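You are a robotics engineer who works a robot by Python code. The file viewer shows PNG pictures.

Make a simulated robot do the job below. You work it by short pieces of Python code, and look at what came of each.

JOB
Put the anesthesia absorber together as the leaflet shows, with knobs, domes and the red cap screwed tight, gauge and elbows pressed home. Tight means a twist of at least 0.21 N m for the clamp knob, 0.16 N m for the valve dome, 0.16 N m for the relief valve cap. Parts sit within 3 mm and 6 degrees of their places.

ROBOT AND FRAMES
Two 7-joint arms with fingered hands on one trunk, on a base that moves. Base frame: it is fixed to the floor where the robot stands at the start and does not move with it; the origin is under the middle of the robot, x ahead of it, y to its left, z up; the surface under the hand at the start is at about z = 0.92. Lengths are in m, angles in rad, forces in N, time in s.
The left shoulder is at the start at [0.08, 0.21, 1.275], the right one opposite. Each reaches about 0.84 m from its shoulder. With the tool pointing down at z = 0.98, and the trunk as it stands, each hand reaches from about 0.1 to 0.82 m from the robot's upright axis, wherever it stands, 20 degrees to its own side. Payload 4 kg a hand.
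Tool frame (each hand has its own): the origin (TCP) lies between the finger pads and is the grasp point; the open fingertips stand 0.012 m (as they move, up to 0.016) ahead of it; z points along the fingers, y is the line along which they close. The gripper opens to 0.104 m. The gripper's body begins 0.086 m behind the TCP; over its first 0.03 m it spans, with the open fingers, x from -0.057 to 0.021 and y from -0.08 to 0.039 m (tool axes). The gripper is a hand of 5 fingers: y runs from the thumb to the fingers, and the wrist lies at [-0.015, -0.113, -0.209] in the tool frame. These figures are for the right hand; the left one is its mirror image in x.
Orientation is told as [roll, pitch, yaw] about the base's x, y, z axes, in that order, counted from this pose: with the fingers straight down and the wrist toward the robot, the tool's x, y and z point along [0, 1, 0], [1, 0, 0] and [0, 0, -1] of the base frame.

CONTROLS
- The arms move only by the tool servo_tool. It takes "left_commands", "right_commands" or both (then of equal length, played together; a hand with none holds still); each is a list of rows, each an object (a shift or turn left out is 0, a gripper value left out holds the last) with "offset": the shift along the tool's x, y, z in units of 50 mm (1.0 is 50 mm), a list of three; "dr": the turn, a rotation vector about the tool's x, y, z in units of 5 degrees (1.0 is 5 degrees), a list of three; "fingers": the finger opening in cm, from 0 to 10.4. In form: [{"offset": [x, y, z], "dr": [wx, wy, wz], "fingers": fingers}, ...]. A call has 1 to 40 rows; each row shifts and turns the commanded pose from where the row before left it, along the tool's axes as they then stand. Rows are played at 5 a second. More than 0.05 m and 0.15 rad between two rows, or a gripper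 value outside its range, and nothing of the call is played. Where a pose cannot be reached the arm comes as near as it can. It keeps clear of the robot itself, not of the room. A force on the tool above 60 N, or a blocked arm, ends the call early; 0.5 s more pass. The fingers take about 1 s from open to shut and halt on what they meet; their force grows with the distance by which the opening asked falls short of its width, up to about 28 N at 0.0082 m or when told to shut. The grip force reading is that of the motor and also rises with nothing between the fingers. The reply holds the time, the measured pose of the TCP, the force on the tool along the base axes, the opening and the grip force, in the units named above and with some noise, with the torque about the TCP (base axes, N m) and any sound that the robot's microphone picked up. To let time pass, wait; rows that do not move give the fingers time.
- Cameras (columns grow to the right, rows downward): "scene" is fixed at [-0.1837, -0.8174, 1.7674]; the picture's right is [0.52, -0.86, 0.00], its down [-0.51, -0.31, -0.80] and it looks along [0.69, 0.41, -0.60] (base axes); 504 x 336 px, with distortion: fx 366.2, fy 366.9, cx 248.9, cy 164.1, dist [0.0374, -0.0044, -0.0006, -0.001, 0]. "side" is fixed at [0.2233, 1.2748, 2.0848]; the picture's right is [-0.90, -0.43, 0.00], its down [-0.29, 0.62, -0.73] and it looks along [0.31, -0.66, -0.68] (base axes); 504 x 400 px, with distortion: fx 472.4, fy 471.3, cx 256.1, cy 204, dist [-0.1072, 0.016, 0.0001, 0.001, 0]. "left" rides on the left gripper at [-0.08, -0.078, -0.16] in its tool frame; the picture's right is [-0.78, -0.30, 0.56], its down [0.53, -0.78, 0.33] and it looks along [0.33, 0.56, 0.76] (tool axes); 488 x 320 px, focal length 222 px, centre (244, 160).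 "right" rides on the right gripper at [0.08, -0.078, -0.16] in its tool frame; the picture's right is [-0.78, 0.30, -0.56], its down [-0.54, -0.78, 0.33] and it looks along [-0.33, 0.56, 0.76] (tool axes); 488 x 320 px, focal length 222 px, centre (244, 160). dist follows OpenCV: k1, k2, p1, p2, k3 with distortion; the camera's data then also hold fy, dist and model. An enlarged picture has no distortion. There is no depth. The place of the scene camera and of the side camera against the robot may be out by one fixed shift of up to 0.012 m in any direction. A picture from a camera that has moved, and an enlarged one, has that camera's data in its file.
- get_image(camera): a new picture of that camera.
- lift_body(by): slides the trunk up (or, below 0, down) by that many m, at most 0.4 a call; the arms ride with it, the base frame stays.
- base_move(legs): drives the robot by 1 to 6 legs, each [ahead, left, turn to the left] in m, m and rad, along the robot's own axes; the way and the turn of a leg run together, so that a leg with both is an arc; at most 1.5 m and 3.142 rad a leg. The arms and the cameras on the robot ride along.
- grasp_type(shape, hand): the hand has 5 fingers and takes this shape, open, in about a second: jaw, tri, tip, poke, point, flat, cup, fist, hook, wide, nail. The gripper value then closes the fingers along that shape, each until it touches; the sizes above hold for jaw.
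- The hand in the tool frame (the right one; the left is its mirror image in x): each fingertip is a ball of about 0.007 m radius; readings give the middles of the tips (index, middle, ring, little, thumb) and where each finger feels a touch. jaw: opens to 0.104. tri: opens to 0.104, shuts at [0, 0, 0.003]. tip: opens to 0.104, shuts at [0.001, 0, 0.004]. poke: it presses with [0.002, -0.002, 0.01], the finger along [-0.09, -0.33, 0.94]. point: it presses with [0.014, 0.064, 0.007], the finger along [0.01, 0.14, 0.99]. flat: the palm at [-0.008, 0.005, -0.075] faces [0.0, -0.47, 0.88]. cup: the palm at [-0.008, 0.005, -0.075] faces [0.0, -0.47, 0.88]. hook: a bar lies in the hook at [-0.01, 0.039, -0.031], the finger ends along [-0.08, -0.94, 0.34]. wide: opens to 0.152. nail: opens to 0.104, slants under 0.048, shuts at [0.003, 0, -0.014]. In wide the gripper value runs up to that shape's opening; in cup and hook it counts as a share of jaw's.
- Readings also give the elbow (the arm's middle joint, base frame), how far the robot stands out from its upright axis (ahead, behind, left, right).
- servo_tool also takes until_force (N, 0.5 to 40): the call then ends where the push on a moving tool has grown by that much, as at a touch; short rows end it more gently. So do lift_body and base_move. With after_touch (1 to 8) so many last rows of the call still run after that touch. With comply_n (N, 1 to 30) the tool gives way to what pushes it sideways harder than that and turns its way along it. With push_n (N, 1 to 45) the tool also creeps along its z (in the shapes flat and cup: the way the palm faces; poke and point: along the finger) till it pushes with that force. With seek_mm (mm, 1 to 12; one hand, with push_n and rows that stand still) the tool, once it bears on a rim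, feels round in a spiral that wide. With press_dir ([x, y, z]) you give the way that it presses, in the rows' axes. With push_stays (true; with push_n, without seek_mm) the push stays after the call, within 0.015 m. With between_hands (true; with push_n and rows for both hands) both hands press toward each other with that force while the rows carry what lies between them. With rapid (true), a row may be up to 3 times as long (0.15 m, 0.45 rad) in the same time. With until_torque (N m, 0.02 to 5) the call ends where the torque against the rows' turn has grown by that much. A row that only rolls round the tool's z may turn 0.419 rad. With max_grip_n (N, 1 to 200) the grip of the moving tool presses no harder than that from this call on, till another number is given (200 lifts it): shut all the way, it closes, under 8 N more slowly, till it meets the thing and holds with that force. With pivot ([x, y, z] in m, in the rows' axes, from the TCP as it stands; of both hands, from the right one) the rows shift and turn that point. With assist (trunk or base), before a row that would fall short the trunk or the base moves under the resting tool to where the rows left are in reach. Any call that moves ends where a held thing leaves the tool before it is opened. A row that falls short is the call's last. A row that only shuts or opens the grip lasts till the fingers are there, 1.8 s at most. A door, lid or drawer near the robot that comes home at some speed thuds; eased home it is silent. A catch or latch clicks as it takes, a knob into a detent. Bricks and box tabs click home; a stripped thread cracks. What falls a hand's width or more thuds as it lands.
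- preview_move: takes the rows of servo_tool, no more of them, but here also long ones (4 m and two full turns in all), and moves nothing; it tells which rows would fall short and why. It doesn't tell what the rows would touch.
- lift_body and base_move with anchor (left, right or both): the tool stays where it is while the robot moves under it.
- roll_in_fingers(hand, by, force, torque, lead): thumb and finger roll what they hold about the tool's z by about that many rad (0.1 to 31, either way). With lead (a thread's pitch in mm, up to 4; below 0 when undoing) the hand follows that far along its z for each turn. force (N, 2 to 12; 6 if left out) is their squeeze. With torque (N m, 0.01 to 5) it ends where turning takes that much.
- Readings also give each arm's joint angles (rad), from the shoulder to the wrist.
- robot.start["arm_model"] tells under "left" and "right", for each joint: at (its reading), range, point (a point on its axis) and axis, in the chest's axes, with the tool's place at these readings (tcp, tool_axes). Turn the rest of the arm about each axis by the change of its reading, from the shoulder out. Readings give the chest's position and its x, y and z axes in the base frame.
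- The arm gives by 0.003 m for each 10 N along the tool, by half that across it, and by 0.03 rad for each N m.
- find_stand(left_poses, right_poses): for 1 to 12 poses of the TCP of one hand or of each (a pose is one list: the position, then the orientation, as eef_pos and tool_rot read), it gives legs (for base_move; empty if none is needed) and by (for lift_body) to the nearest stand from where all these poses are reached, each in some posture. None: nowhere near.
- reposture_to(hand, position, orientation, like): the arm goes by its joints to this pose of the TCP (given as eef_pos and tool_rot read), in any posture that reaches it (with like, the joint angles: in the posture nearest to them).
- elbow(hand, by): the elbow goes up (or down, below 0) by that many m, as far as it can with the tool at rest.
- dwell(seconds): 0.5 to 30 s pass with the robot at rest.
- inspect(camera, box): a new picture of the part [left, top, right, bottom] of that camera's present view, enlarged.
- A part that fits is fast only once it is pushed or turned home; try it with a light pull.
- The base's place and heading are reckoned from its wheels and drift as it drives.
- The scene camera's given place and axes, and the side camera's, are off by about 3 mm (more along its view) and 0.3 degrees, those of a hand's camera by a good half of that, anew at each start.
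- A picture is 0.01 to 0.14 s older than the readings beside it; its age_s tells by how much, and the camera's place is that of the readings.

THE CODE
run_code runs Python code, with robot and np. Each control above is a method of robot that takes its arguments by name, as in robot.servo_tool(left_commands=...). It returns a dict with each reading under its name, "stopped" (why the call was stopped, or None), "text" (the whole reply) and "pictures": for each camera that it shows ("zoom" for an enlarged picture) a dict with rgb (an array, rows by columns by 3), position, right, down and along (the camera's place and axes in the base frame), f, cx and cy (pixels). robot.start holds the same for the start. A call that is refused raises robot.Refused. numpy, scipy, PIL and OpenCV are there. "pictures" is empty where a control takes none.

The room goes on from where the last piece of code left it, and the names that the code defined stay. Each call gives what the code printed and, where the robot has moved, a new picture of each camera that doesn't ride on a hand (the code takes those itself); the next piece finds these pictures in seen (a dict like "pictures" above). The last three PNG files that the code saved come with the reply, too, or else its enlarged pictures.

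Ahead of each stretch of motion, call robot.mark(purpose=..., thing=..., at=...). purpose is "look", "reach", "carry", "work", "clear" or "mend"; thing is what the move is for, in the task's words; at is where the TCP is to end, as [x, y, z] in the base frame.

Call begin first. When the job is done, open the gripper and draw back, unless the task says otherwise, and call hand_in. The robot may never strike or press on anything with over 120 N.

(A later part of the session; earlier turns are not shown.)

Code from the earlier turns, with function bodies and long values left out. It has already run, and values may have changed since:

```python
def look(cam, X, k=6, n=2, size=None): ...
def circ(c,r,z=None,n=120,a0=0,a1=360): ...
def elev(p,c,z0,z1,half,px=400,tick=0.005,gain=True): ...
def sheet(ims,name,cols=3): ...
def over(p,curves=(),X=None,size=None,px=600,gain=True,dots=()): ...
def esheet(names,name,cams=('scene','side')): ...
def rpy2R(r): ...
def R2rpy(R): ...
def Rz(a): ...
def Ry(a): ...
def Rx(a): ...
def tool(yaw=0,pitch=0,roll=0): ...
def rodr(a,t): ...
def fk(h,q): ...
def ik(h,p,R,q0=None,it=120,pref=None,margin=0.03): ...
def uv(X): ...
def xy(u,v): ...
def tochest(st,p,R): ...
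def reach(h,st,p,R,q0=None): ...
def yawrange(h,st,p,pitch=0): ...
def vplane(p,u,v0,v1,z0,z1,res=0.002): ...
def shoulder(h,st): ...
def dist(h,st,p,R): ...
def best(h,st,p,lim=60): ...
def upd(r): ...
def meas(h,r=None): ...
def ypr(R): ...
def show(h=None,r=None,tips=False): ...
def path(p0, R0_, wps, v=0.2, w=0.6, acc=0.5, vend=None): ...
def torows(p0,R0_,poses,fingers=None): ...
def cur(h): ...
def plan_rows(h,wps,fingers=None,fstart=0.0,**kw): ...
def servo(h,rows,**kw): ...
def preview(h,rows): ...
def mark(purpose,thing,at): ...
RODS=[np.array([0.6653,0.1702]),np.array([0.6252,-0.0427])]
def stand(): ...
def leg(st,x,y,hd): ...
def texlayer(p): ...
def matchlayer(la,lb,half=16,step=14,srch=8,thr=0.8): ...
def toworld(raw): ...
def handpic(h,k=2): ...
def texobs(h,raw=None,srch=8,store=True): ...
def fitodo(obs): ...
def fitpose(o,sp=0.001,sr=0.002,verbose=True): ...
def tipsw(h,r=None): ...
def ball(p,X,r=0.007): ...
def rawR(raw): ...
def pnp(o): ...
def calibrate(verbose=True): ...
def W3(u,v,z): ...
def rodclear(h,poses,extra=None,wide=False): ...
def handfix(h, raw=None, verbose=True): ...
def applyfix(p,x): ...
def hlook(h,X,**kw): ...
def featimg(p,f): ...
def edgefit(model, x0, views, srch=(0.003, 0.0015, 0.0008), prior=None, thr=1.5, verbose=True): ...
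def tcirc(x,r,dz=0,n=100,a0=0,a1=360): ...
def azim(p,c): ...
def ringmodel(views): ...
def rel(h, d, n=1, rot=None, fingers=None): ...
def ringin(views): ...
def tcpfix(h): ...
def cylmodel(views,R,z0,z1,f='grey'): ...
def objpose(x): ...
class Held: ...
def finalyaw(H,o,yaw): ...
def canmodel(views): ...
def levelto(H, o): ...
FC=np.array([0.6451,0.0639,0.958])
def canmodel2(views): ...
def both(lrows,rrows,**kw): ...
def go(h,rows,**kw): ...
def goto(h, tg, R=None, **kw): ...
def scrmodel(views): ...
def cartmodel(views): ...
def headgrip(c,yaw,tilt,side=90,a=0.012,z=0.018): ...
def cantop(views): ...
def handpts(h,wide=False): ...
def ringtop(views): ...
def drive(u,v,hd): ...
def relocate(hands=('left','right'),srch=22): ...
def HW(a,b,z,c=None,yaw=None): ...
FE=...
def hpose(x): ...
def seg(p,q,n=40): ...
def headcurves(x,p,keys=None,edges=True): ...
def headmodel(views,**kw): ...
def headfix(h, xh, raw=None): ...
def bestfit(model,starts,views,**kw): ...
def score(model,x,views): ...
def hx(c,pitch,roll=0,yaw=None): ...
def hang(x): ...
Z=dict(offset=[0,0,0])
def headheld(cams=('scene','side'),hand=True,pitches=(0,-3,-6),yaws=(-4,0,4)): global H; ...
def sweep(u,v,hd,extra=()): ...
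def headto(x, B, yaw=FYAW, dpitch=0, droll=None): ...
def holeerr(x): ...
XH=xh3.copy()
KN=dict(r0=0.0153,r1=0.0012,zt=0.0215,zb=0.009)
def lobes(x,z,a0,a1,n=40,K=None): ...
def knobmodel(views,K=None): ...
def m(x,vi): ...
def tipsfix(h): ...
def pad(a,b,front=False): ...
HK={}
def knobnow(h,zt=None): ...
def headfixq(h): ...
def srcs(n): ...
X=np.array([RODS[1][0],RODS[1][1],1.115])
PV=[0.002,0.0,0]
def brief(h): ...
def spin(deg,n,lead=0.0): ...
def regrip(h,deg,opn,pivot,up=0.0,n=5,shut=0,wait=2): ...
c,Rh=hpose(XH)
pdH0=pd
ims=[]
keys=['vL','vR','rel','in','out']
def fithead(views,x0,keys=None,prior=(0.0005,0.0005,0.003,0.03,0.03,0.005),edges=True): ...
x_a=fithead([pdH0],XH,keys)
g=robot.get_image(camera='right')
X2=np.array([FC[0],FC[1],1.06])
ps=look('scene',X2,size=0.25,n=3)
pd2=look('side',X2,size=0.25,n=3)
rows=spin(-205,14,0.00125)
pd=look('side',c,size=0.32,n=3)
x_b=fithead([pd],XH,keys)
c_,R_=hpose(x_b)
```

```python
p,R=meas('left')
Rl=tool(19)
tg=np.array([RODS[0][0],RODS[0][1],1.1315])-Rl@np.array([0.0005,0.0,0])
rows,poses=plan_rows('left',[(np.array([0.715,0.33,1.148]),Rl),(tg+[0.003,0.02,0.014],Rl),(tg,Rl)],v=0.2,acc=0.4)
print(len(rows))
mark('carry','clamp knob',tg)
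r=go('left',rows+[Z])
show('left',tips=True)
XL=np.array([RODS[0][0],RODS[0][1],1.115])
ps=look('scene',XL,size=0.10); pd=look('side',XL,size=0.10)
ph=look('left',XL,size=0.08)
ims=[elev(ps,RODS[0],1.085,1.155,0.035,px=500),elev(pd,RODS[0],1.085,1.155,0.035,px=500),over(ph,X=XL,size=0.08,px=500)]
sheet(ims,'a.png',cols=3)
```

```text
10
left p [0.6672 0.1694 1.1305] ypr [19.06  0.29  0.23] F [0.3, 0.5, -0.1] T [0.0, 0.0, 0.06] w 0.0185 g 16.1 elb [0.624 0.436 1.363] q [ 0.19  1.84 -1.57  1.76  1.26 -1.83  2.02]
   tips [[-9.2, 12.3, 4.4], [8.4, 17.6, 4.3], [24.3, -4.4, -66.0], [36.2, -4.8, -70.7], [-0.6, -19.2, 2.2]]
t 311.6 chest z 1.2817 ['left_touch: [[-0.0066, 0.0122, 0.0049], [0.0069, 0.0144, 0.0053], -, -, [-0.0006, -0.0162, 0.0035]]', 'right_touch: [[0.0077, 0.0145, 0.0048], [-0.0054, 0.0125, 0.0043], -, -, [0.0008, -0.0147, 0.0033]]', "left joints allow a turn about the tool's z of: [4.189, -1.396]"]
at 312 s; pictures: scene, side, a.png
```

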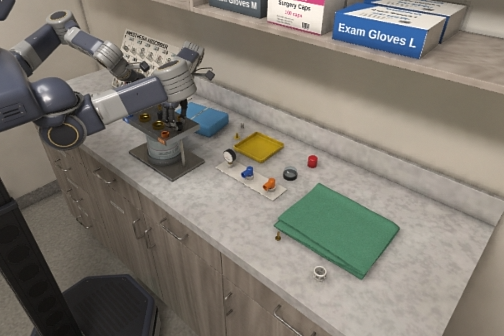

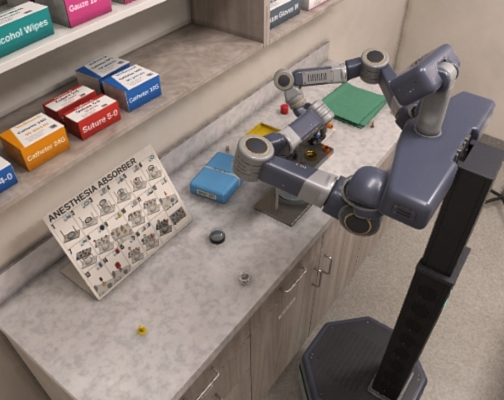

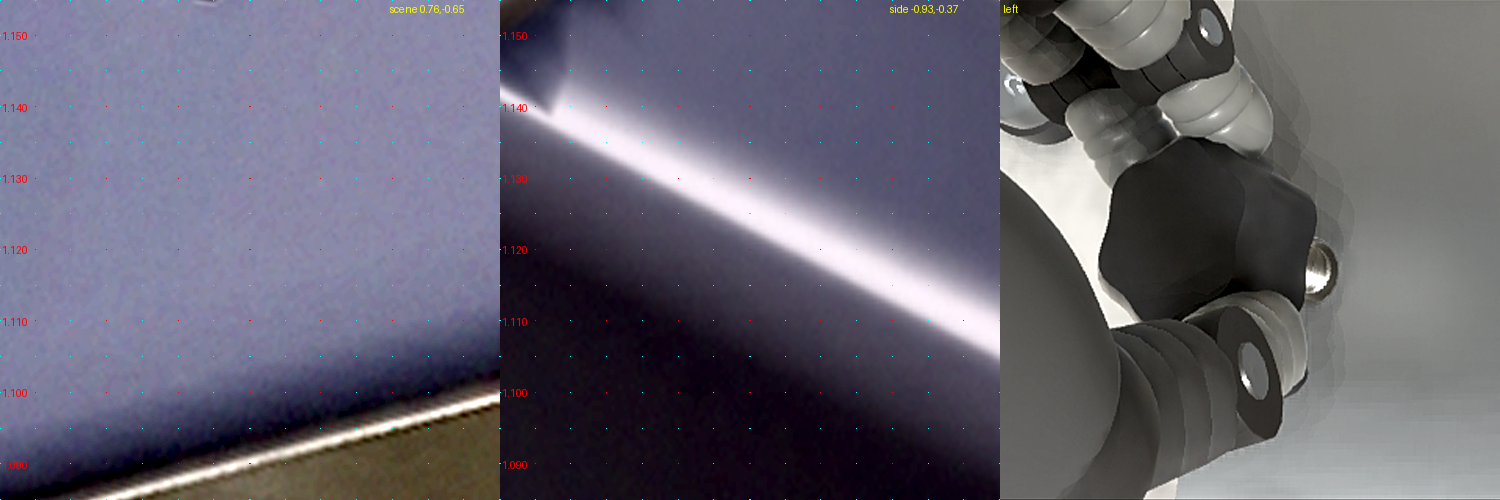

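```python
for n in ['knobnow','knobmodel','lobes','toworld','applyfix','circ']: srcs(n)
print(KN,HK)
pl=toworld(handpic('left',2)); pr=toworld(handpic('right',2))
sheet([over(p,[cu for cu,f,s in headcurves(XH,p)],px=900)[150:750] for p in (pl,pr)],'a.png',cols=1)
```

```text
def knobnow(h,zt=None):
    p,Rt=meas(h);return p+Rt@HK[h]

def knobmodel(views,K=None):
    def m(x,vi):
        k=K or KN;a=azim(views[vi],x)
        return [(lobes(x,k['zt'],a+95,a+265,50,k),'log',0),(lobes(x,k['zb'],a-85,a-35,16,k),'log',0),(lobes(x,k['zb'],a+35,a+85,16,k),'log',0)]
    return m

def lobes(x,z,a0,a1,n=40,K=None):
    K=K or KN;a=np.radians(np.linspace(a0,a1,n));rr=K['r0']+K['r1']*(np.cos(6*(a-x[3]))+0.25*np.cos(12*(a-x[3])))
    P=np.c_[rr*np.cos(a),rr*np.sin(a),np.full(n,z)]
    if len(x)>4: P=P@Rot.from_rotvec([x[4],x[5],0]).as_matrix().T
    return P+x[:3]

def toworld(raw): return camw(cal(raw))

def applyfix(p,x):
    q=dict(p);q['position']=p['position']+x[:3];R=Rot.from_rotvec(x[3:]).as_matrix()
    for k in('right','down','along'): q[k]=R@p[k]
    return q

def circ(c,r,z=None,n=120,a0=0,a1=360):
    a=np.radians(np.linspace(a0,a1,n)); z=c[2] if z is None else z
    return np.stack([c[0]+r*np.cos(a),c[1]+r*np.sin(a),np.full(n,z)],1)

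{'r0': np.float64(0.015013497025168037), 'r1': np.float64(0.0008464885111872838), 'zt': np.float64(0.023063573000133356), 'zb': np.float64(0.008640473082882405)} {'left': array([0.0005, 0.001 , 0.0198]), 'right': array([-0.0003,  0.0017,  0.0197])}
at 312 s; pictures: a.png
```

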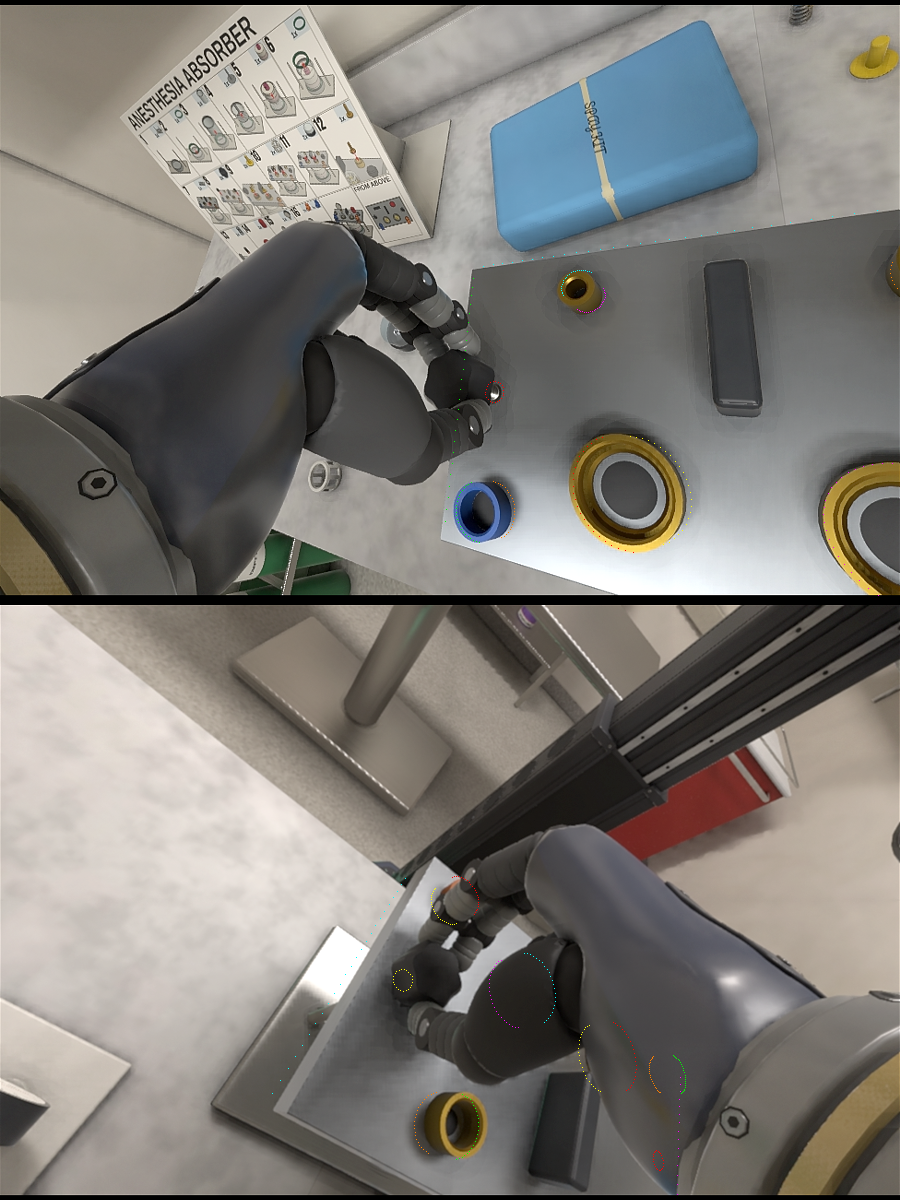

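```python
print(FE)
pl=toworld(handpic('left',4))
kk=['vL','vR','g','in',[k for k in FE if k[0]=='h'][0]]
xh=edgefit(lambda x,vi: headcurves(x,pl,keys=kk),XH,[pl],srch=(0.004,0.002,0.001,0.0006),prior=[0.003,0.003,0.003,0.005,0.005,0.01],thr=0.6)
c_,R_=hpose(xh);rodl=c_+R_@[0,0.108,0];print('hole',rodl, 'true hole',hpose(XH)[0]+hpose(XH)[1]@[0,0.108,0])
k0=knobnow('left')
xk=bestfit(knobmodel([pl]),[np.r_[k0,np.radians(a)] for a in range(0,60,15)],[pl],prior=[0.003,0.003,0.0005,1],thr=0.5,srch=(0.003,0.0015,0.0008))
print('knob',xk,'k0',k0,'diff',xk[:3]-rodl)
sheet([over(pl,[cu for cu,f,s in headcurves(xh,pl)]+[cu for cu,f,s in knobmodel([pl])(xk,0)]+[circ(rodl,0.0039)],X=XL+[0,-0.03,-0.01],size=0.18,px=1100)],'a.png')
```

```text
{'vL': (-0.0369, 0.04, 0.012, 0.0209), 'vR': (-0.0369, -0.04, 0.012, 0.0209), 'in': (-0.0568, 0.1042, 0.012, 0.0125), 'out': (-0.0568, -0.1042, 0.012, 0.0125), 'g': (0.0497, 0.06, 0.0143, 0.0085), 'rel': (0.048, -0.06, 0.014, 0.0129), 'hL': (-0.0005, 0.1082, 0, 0.0055), 'hR': (-0.0005, -0.1082, 0, 0.0055)}
fit [ 0.646   0.0651  1.0928  0.0013  0.0123 -0.1862] n 209 inl 179 sd mm [0.06 0.04 0.12 1.27 1.65 0.58]
hole [0.666  0.1712 1.0927] true hole [0.6661 0.1696 1.0928]
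scores [np.float32(9.06), np.float32(7.38), np.float32(4.45), np.float32(4.42)] [0.6662 0.1732 1.1073 0.759 ]
knob [0.6662 0.1732 1.1073 0.759 ] k0 [0.6679 0.1702 1.1107] diff [0.0002 0.0019 0.0146]
at 312 s; pictures: a.png
```

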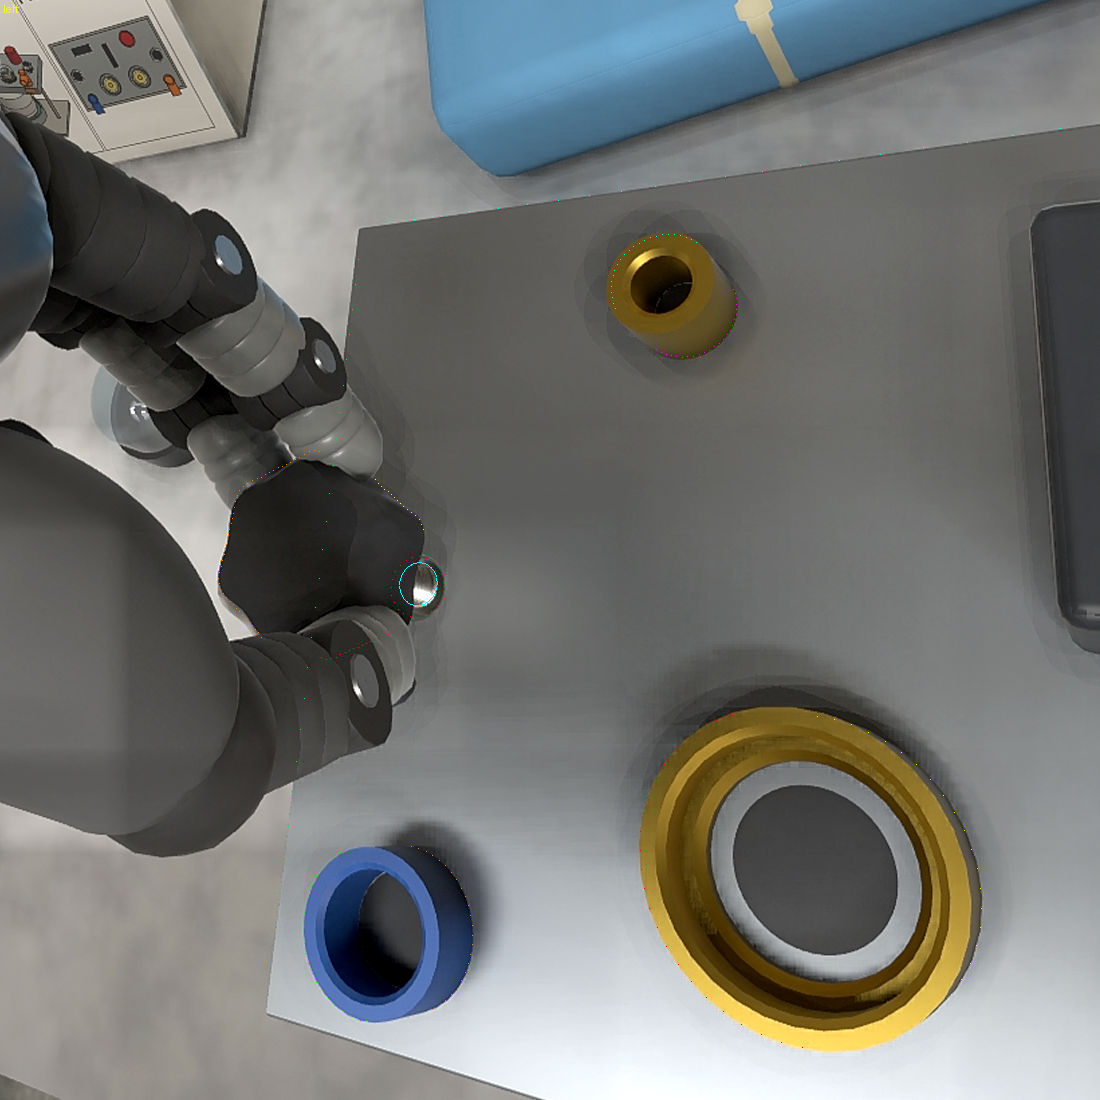

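```python
mark('work','clamp knob',[RODS[0][0],RODS[0][1],1.118])
r=servo('left',[Z,Z,Z],push_n=6,seek_mm=3)
show('left',tips=True)
ph=look('left',XL,size=0.08)
sheet([over(ph,X=XL,size=0.08,px=500)],'a.png',cols=3)
```

```text
left p [0.6647 0.1667 1.117 ] ypr [19.17 -0.11 -0.23] F [2.7, -1.3, 2.0] T [0.04, -0.08, -0.03] w 0.0188 g 15.5 elb [0.626 0.437 1.341] q [ 0.18  1.77 -1.57  1.78  1.2  -1.85  2.04]
   tips [[-8.9, 14.4, 3.5], [9.7, 18.2, 3.8], [24.3, -4.4, -66.0], [36.2, -4.8, -70.7], [-1.5, -17.8, 2.1]]
t 330.0 chest z 1.2816 ['left_mean force: [0.39, -0.18, 3.87]', 'left_touch: [[-0.007, 0.0119, 0.0034], [0.0098, 0.0152, 0.0041], -, -, [0.0002, -0.0135, 0.0014]]', 'right_mean force: [-2.93, 5.43, -3.34]', 'right_touch: [[0.009, 0.0136, 0.0036], [-0.0054, 0.0127, 0.0039], -, -, [0.0006, -0.016, 0.0038]]', "left joints allow a turn about the tool's z of: [4.363, -1.396]", 'the left tool went since the first touch: [-0.0011, -0.0013, -0.0011]']
at 330 s; pictures: scene, side, a.png
```

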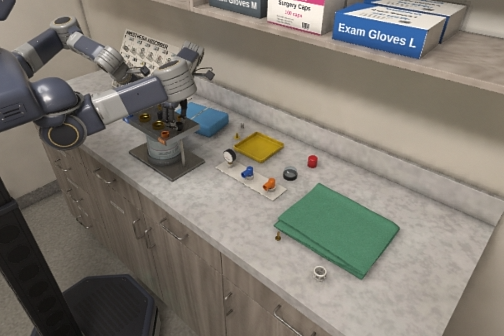

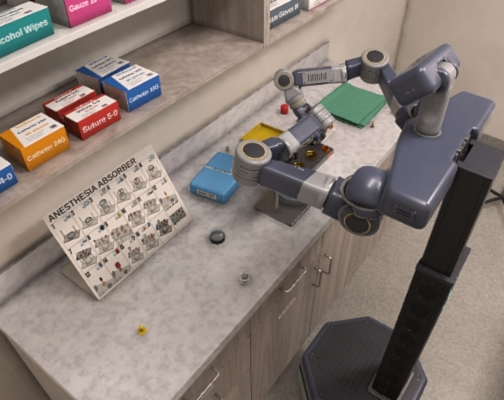

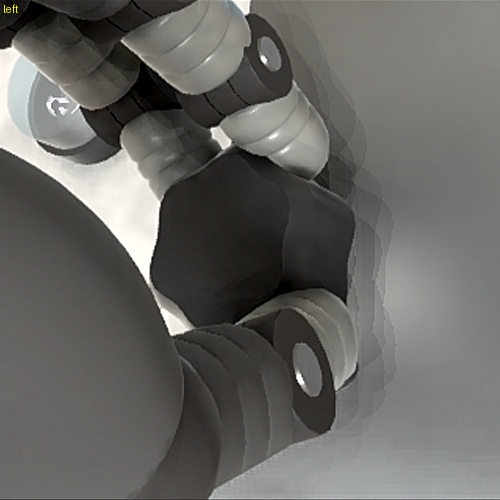

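```python
print(preview('left',spin(180,15)))
mark('work','clamp knob',[RODS[0][0],RODS[0][1],1.115])
r=servo('left',spin(90,8),push_n=3,until_torque=0.25,pivot=[0.0,0.0,0]);brief('left')
show('left',tips=True)
ps=look('scene',XL,size=0.10); pd=look('side',XL,size=0.10)
ph=look('left',XL,size=0.08)
ims=[elev(ps,RODS[0],1.085,1.155,0.035,px=500),elev(pd,RODS[0],1.085,1.155,0.035,px=500),over(ph,X=XL,size=0.08,px=500)]
sheet(ims,'a.png',cols=3)
```

```text
every row is in reach
left [0.6618 0.1691 1.1169] [-71.1   0.2  -0.1] F [-4.6, 1.6, 0.6] T [0.04, 0.02, 0.02] w 0.0184 g 15.6 t 332.1 | None []
left p [0.6618 0.1691 1.1169] ypr [-71.07   0.23  -0.11] F [-4.6, 1.6, 0.6] T [0.04, 0.02, 0.02] w 0.0184 g 15.6 elb [0.589 0.57  1.273] q [ 0.66  1.55 -1.38  1.83  1.53 -1.12  0.11]
   tips [[-8.7, 13.3, 3.8], [7.5, 17.0, 2.9], [24.3, -4.4, -66.0], [36.2, -4.8, -70.7], [-1.2, -19.2, 3.5]]
t 332.1 chest z 1.2817 ['left_touch: [[-0.007, 0.0095, 0.0035], [0.007, 0.0138, 0.0049], -, -, [0.0001, -0.0159, 0.0033]]', 'right_touch: [[0.0087, 0.014, 0.004], [-0.0052, 0.0109, 0.0045], -, -, [0.001, -0.016, 0.0033]]', "left joints allow a turn about the tool's z of: [2.793, -2.967]"]
at 332 s; pictures: scene, side, a.png
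```

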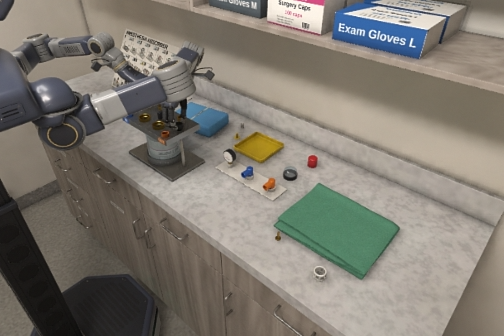

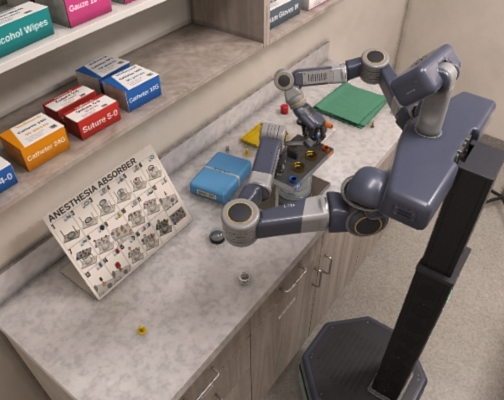

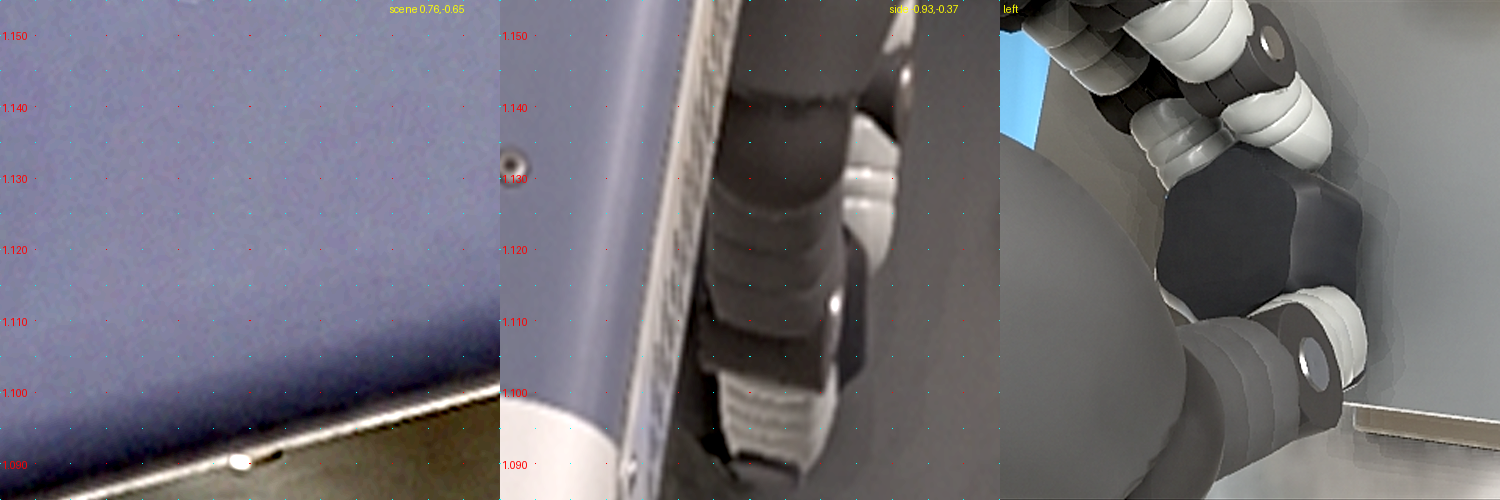

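```python
def spinw(h,deg,n,lead=0.0,shift=(0,0,0)):
    # roll rows with a small world shift spread over them
    p,R=meas(h);rows=[]
    for i in range(n):
        o=R.T@np.asarray(shift,float)/n+[0,0,lead*deg/360/n]
        rows.append(dict(offset=[float(v) for v in o/0.05],dr=[0,0,deg/n/5]));R=R@Rz(deg/n)
    return rows
PVL=[0.001,0,0]
r=servo('left',spinw('left',90,7,0.00125,(-0.0011,0.0004,0)),push_n=3,until_torque=0.25,pivot=PVL);brief('left')
show('left',tips=True)
ps=look('scene',XL,size=0.10); pd=look('side',XL,size=0.10)
ph=look('left',XL,size=0.08)
ims=[elev(ps,RODS[0],1.085,1.155,0.035,px=500),elev(pd,RODS[0],1.085,1.155,0.035,px=500),over(ph,X=XL,size=0.08,px=500)]
sheet(ims,'a.png',cols=3)
```

```text
left [0.6638 0.1726 1.1154] [-160.9   -0.1   -0.3] F [-2.7, 7.4, 1.2] T [0.02, -0.01, 0.04] w 0.0193 g 15.6 t 333.9 | None []
left p [0.6638 0.1726 1.1154] ypr [-160.91   -0.11   -0.29] F [-2.7, 7.4, 1.2] T [0.02, -0.01, 0.04] w 0.0193 g 15.6 elb [0.632 0.449 1.246] q [ 0.22  1.47 -1.22  1.08  1.98 -1.93 -1.61]
   tips [[-8.7, 13.3, 3.8], [9.3, 17.3, 3.0], [24.3, -4.4, -66.0], [36.2, -4.8, -70.7], [-2.0, -19.4, 2.1]]
t 333.9 chest z 1.2817 ['left_touch: [[-0.0069, 0.0104, 0.0039], [0.0075, 0.0144, 0.0044], -, -, [-0.001, -0.017, 0.0023]]', 'right_touch: [[0.0096, 0.0148, 0.0045], [-0.0048, 0.0114, 0.0041], -, -, [0.0029, -0.0166, 0.0029]]', "left joints allow a turn about the tool's z of: [1.222, -4.538]"]
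at 334 s; pictures: scene, side, a.png
```

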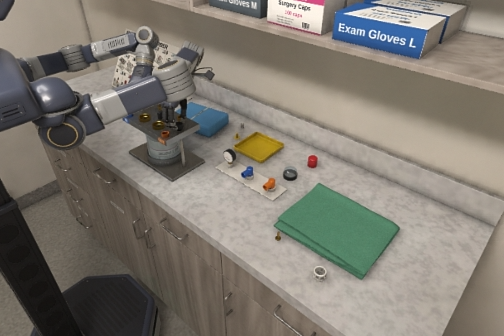

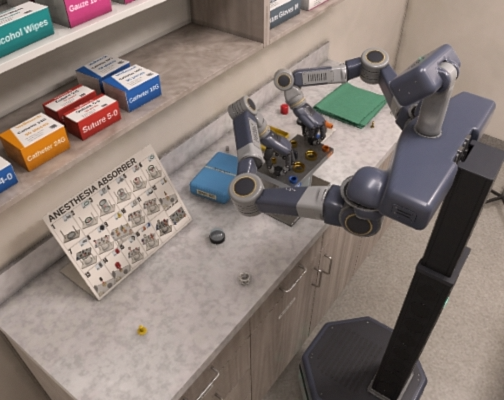

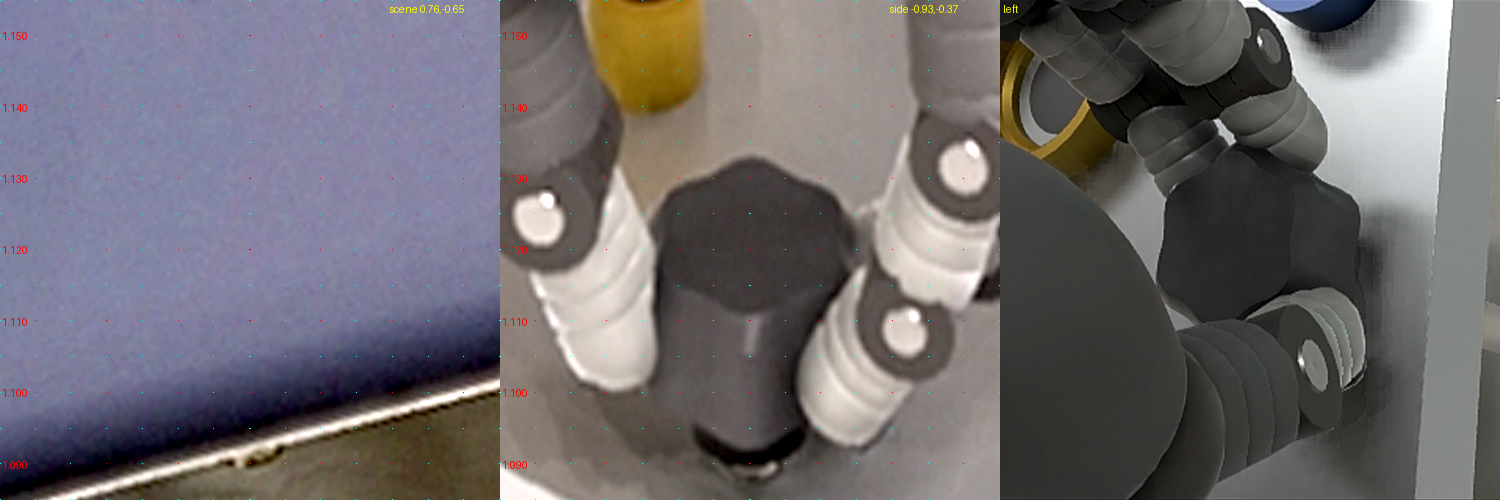

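```python
ims=[]
PVL=[0.0018,0,0]
for k in range(6):
    r=regrip('left',180,4.4,[0.001,0,0] if k==0 else PVL,n=8,wait=2); brief('left')
    r=servo('left',spin(180,13,0.00125),until_torque=0.2,pivot=PVL); brief('left')
    pd=look('side',XL,size=0.10,n=3); ims.append(elev(pd,RODS[0],1.08,1.135,0.025,px=400))
    if r['stopped'] or abs(r['left_wrist_force'][2])>6 or np.hypot(*r['left_wrist_force'][:2])>12: break
show('left',tips=True)
sheet(ims,'a.png',cols=3)
```

```text
left [0.6652 0.1661 1.1141] [19.3 -0.1  0.1] F [1.7, -0.9, 0.7] T [0.01, 0.0, -0.02] w 0.0245 g 11.3 t 339.5 | None []
left [0.664  0.1734 1.113 ] [-161.    -0.4    0.1] F [-0.2, 6.6, 0.4] T [-0.01, 0.03, 0.06] w 0.0225 g 15.5 t 342.6 | None []
left [0.6639 0.1671 1.115 ] [18.9 -0.2  0.3] F [2.3, 0.2, 0.1] T [0.01, -0.02, 0.02] w 0.0243 g 16.0 t 348.2 | None []
left [0.664  0.1735 1.1145] [-161.    -0.4    0.1] F [1.4, 4.9, 0.0] T [0.02, -0.04, 0.03] w 0.0234 g 16.6 t 351.3 | None []
left [0.6647 0.1675 1.1147] [18.8 -0.2 -0. ] F [1.7, -0.7, 0.2] T [-0.01, -0.04, -0.02] w 0.0244 g 12.5 t 356.8 | None []
left [0.6646 0.1738 1.1134] [-160.9   -0.5    0.4] F [0.8, 5.4, 0.1] T [0.01, -0.01, 0.03] w 0.0227 g 16.1 t 359.8 | None []
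left [0.6647 0.1682 1.1148] [18.6 -0.2  0.2] F [1.9, -0.6, -0.1] T [0.0, -0.02, -0.01] w 0.0238 g 14.9 t 365.1 | None []
left [0.664  0.1726 1.1134] [-161.    -0.4    0.3] F [1.1, 4.9, 1.0] T [0.03, 0.01, 0.06] w 0.0238 g 15.6 t 368.2 | None []
left [0.6646 0.1668 1.1145] [18.6  0.1 -0.1] F [2.0, -1.1, 0.1] T [0.0, 0.03, -0.01] w 0.0234 g 13.0 t 373.9 | None []
left [0.6647 0.1728 1.1136] [-161.3   -0.1    0.2] F [2.2, 5.1, -0.2] T [0.06, -0.03, 0.04] w 0.0224 g 16.0 t 376.9 | None []
left [0.6673 0.1683 1.1147] [18.5 -0.3  0.2] F [4.8, -0.4, 0.7] T [-0.02, -0.05, 0.0] w 0.0223 g 16.0 t 382.5 | None []
left [0.6626 0.1733 1.1145] [-161.4   -0.6    0.1] F [0.4, 4.2, -0.6] T [0.0, -0.03, 0.06] w 0.0209 g 16.0 t 385.6 | None []
left p [0.6626 0.1733 1.1145] ypr [-161.37   -0.57    0.11] F [0.4, 4.2, -0.6] T [0.0, -0.03, 0.06] w 0.0209 g 16.0 elb [0.631 0.455 1.272] q [ 0.25  1.52 -1.34  1.09  2.08 -1.85 -1.66]
   tips [[-9.1, 14.8, 4.3], [9.6, 18.0, 4.0], [24.9, -4.8, -66.2], [36.8, -5.0, -70.7], [-1.6, -21.1, 2.9]]
t 385.6 chest z 1.2899 ['left_touch: [[-0.0067, 0.011, 0.0045], [0.0075, 0.0139, 0.0033], -, -, [0.0002, -0.016, 0.0027]]', 'right_touch: [[0.0092, 0.014, 0.0047], [-0.0047, 0.0114, 0.004], -, -, [0.0023, -0.0162, 0.0025]]', "left joints allow a turn about the tool's z of: [1.222, -4.538]"]
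at 386 s; pictures: scene, side, a.png
```

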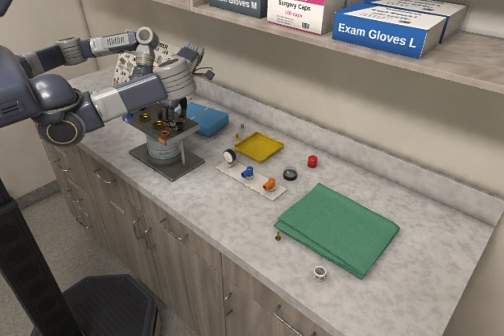

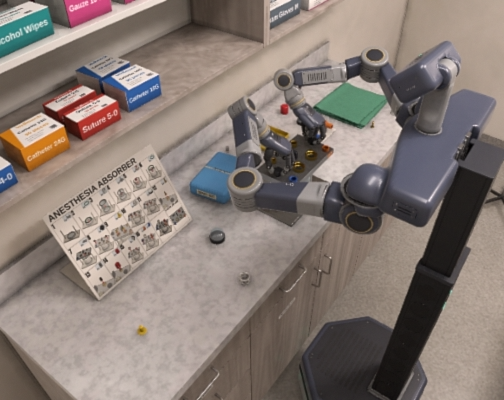

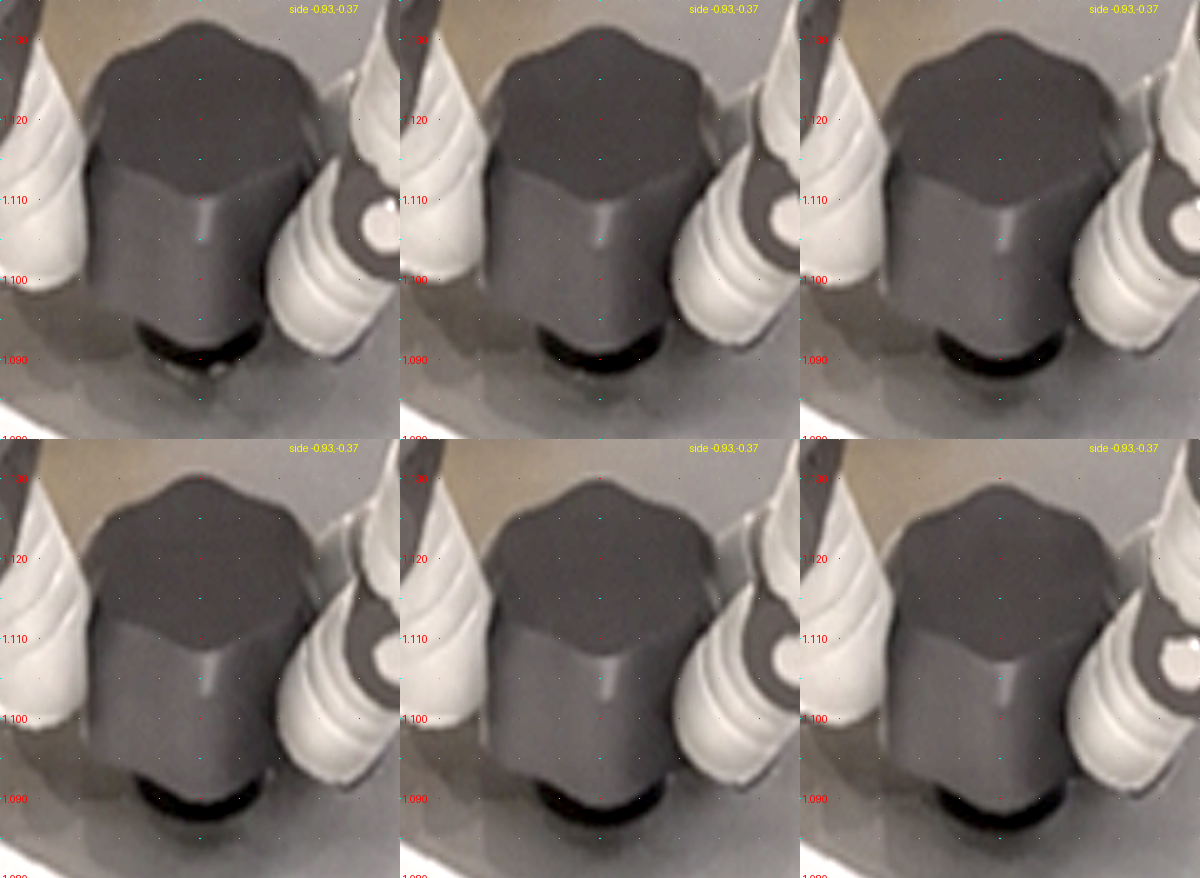

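```python
r=regrip('left',180,4.4,PVL,n=8,wait=4); brief('left')
r=servo('left',spin(180,26,0.00125),until_torque=0.25,pivot=PVL); brief('left')
show(tips=True)
pd=look('side',XL,size=0.10,n=3);ph=look('left',XL,size=0.08)
sheet([elev(pd,RODS[0],1.08,1.135,0.025,px=400),over(ph,X=XL,size=0.08,px=440)],'a.png',cols=3)
```

```text
left [0.6645 0.1671 1.1147] [18.6 -0.2  0. ] F [2.9, -1.9, 0.2] T [0.03, -0.02, -0.03] w 0.0236 g 15.4 t 391.2 | None []
left [0.6639 0.1727 1.1154] [-161.4    0.    -0.1] F [-2.7, 6.4, -0.2] T [0.04, -0.01, 0.02] w 0.0212 g 15.9 t 397.0 | None []
left p [0.6639 0.1727 1.1154] ypr [-161.37    0.     -0.06] F [-2.7, 6.4, -0.2] T [0.04, -0.01, 0.02] w 0.0212 g 15.9 elb [0.634 0.454 1.273] q [ 0.25  1.53 -1.37  1.09  2.09 -1.84 -1.66]
   tips [[-9.3, 15.8, 3.3], [7.5, 19.8, 4.1], [24.6, -5.1, -64.8], [37.8, -5.6, -71.2], [-1.7, -20.5, 2.3]]
right p [ 0.6266 -0.0371  1.1128] ypr [174.79  -0.4   -0.34] F [-3.0, 3.3, -2.4] T [0.03, 0.07, 0.01] w 0.0194 g 16.4 elb [ 0.48  -0.185  1.363] q [ 0.45  1.81 -1.81  1.15  2.25 -2.   -2.52]
   tips [[10.0, 17.2, 4.1], [-8.1, 15.1, 3.7], [-24.6, -3.8, -66.2], [-37.4, -6.5, -69.7], [-0.5, -21.3, 3.5]]
t 397.0 chest z 1.2889 ['left_touch: [[-0.006, 0.0131, 0.0038], [0.0071, 0.0152, 0.0039], -, -, [0.0004, -0.0151, 0.0037]]', 'right_touch: [[0.0096, 0.0145, 0.0045], [-0.0051, 0.0113, 0.0043], -, -, [0.0019, -0.016, 0.0031]]', "left joints allow a turn about the tool's z of: [1.222, -4.538]"]
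at 397 s; pictures: scene, side, a.png
```

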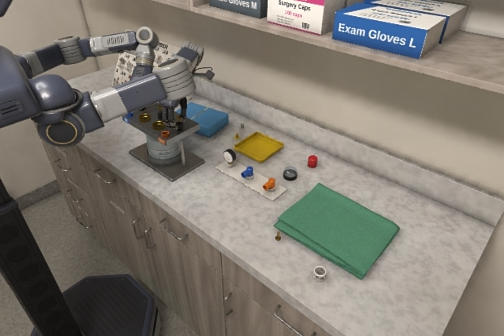

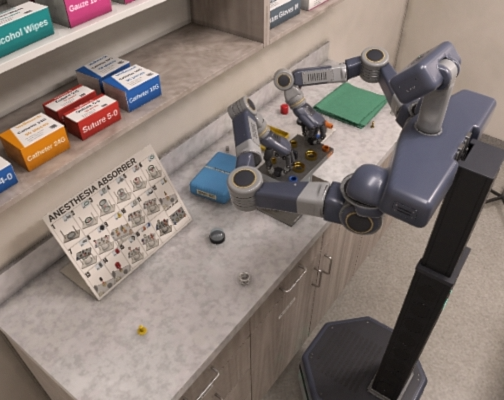

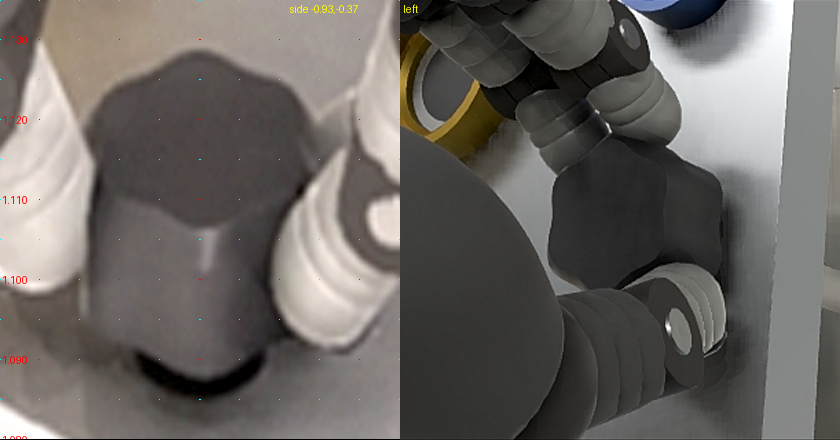

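```python
r=regrip('left',180,4.4,PVL,n=8,wait=4); brief('left')
def spinp(deg,n,lead,pv):
    # roll rows about a point pv of the tool frame
    a=deg/n;pv=np.asarray(pv,float);o=pv-Rz(a)@pv+[0,0,lead*a/360]
    return [dict(offset=[float(v) for v in o/0.05],dr=[0,0,a/5]) for _ in range(n)]
r=both(spinp(170,26,0.00125,PVL),spinp(170,26,0.00125,PV),until_torque=0.25)
brief('left');brief('right')
show(tips=True)
pd=look('side',c,size=0.32,n=3);ps=look('scene',c,size=0.32,n=3)
sheet([over(p,[cu for cu,f,s in headcurves(XH,p)],X=c,size=0.3,px=700) for p in (ps,pd)],'a.png')
```

```text
left [0.6636 0.168  1.1146] [18.5  0.1  0. ] F [0.7, -1.4, 0.5] T [0.02, -0.05, -0.01] w 0.0249 g 10.9 t 402.7 | None []
left [0.6642 0.1693 1.1141] [-50.3   0.    0.2] F [-1.7, 2.8, -0.7] T [0.01, 0.01, 0.14] w 0.0235 g 15.9 t 406.6 | stopped in row 12 (right hand): the torque grew by the amount asked; the commanded pose is now the measured one []
right [ 0.6292 -0.0408  1.1128] [106.7  -0.3  -0.1] F [2.7, 2.6, 0.9] T [0.03, 0.02, 0.14] w 0.0193 g 16.6 t 406.6 | stopped in row 12 (right hand): the torque grew by the amount asked; the commanded pose is now the measured one []
STOPPED: stopped in row 12 (right hand): the torque grew by the amount asked; the commanded pose is now the measured one
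left p [0.6642 0.1693 1.1141] ypr [-50.27   0.     0.17] F [-1.7, 2.8, -0.7] T [0.01, 0.01, 0.14] w 0.0235 g 15.9 elb [0.591 0.566 1.35 ] q [ 0.65  1.76 -1.56  1.94  1.34 -1.    0.73]
   tips [[-7.9, 18.2, 3.8], [8.7, 19.5, 3.8], [25.1, -4.4, -65.0], [36.9, -5.1, -70.7], [0.0, -19.6, 3.4]]
right p [ 0.6292 -0.0408  1.1128] ypr [106.66  -0.34  -0.06] F [2.7, 2.6, 0.9] T [0.03, 0.02, 0.14] w 0.0193 g 16.6 elb [ 0.392 -0.258  1.349] q [ 0.84  1.76 -1.68  1.36  2.43 -1.49 -1.58]
   tips [[10.0, 17.2, 4.1], [-7.9, 15.9, 4.2], [-24.6, -3.8, -66.2], [-37.4, -6.5, -69.7], [-2.2, -20.6, 2.9]]
t 406.6 chest z 1.2912 ['left_touch: [[-0.006, 0.0135, 0.0038], [0.0069, 0.0153, 0.0041], -, -, [-0.0024, -0.0161, 0.0033]]', 'right_touch: [[0.0082, 0.0138, 0.0041], [-0.0044, 0.0119, 0.0039], -, -, [0.0, -0.0157, 0.0032]]', "left joints allow a turn about the tool's z of: [3.316, -2.618]", "right joints allow a turn about the tool's z of: [0.0, -1.745]", 'stopped in row 12 (right hand): the torque grew by the amount asked; the commanded pose is now the measured one']
at 407 s; pictures: scene, side, a.png
```

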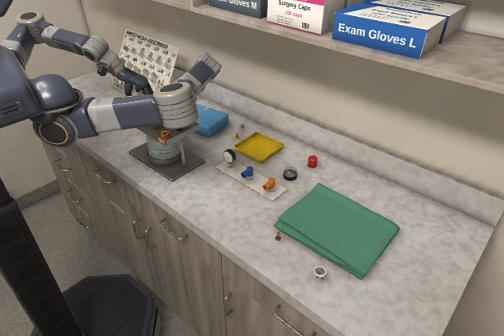

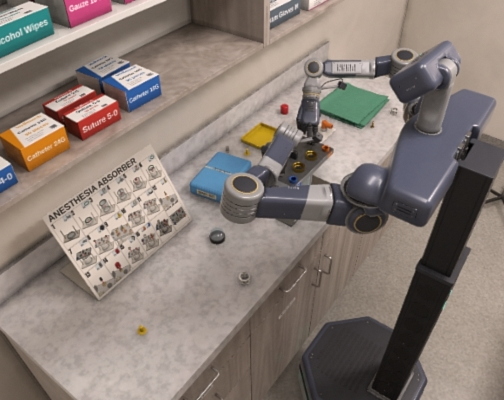

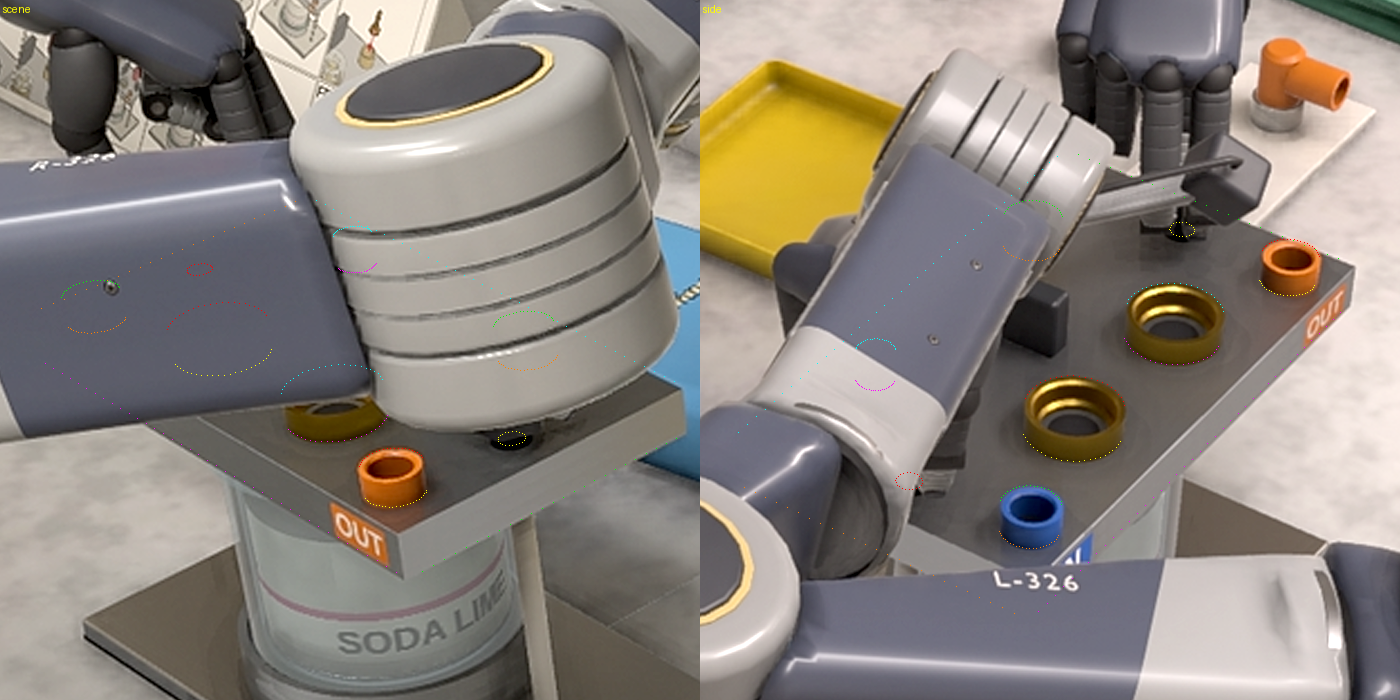

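```python
print(preview('right',spinp(40,10,0.00125,PV)))
print(preview('left',spinp(40,10,0.00125,PVL)))
am=robot.start['arm_model']['right']
print([ (k,v) for k,v in am.items()][:3] if isinstance(am,dict) else am)
```

```text
every row is in reach
every row is in reach
[('at', [0.55938, 1.22225, -0.45763, 1.64881, 0.64472, -2.0169, 0.2817]), ('range', [[-1.8675, 1.8675], [-1.15192, 2.16421], [-2.56563, 2.56563], [0.03491, 2.56563], [-2.86234, 2.86234], [-2.00713, 2.00713], [-3.00197, 3.00197]]), ('point', [[0.0758, -0.2098, 0.0704], [0.076, -0.2098, 0.0004], [0.1478, -0.2547, -0.0301], [0.3055, -0.3637, -0.1182], [0.3299, -0.3301, -0.0294], [0.4172, -0.2791, 0.1478], [0.4596, -0.279, 0.0921]])]
at 407 s; pictures: scene, side
```

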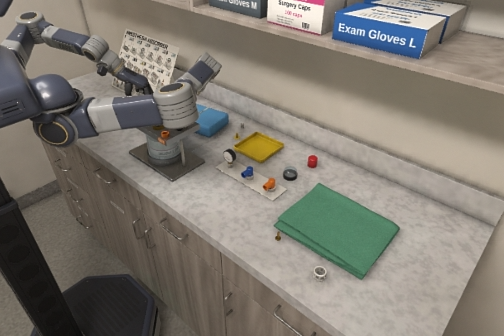

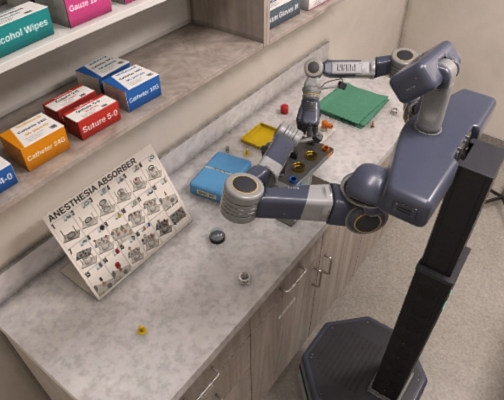

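```python
r=both(spinp(20,5,0.00125,PVL),spinp(20,5,0.00125,PV),until_torque=0.22)
brief('left');brief('right')
show(tips=True)
sheet([over(look(h,meas(h)[0],size=0.08),px=400) for h in('left','right')],'a.png')
```

```text
left [0.6634 0.1701 1.115 ] [-69.6  -0.2   0.4] F [0.5, 3.1, 0.7] T [0.05, 0.02, 0.27] w 0.0241 g 15.7 t 408.4 | None []
right [ 0.6265 -0.041   1.1134] [86.4 -0.2  0.2] F [-3.7, 1.1, -0.8] T [-0.02, -0.02, 0.33] w 0.0198 g 16.0 t 408.4 | None []
left p [0.6634 0.1701 1.115 ] ypr [-69.64  -0.17   0.4 ] F [0.5, 3.1, 0.7] T [0.05, 0.02, 0.27] w 0.0241 g 15.7 elb [0.586 0.576 1.319] q [ 0.7   1.67 -1.51  1.85  1.59 -0.96  0.15]
   tips [[-7.8, 18.3, 3.3], [9.9, 19.0, 3.2], [25.1, -4.4, -65.0], [36.9, -5.1, -70.7], [0.0, -19.6, 3.4]]
right p [ 0.6265 -0.041   1.1134] ypr [86.44 -0.23  0.23] F [-3.7, 1.1, -0.8] T [-0.02, -0.02, 0.33] w 0.0198 g 16.0 elb [ 0.357 -0.278  1.337] q [ 0.98  1.73 -1.62  1.52  2.35 -1.3  -1.26]
   tips [[10.1, 16.9, 4.1], [-8.0, 17.2, 4.9], [-24.6, -3.8, -66.2], [-37.4, -6.5, -69.7], [-0.1, -20.8, 2.9]]
t 408.4 chest z 1.2885 ['left_touch: [[-0.0058, 0.0129, 0.0027], [0.0073, 0.0145, 0.0028], -, -, [-0.0012, -0.0153, 0.0034]]', 'right_touch: [[0.0071, 0.0141, 0.0036], [-0.0071, 0.012, 0.0045], -, -, [0.0006, -0.0177, 0.0029]]', "left joints allow a turn about the tool's z of: [2.967, -2.967]", "right joints allow a turn about the tool's z of: [0.0, -2.094]"]
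at 408 s; pictures: scene, side, a.png
```

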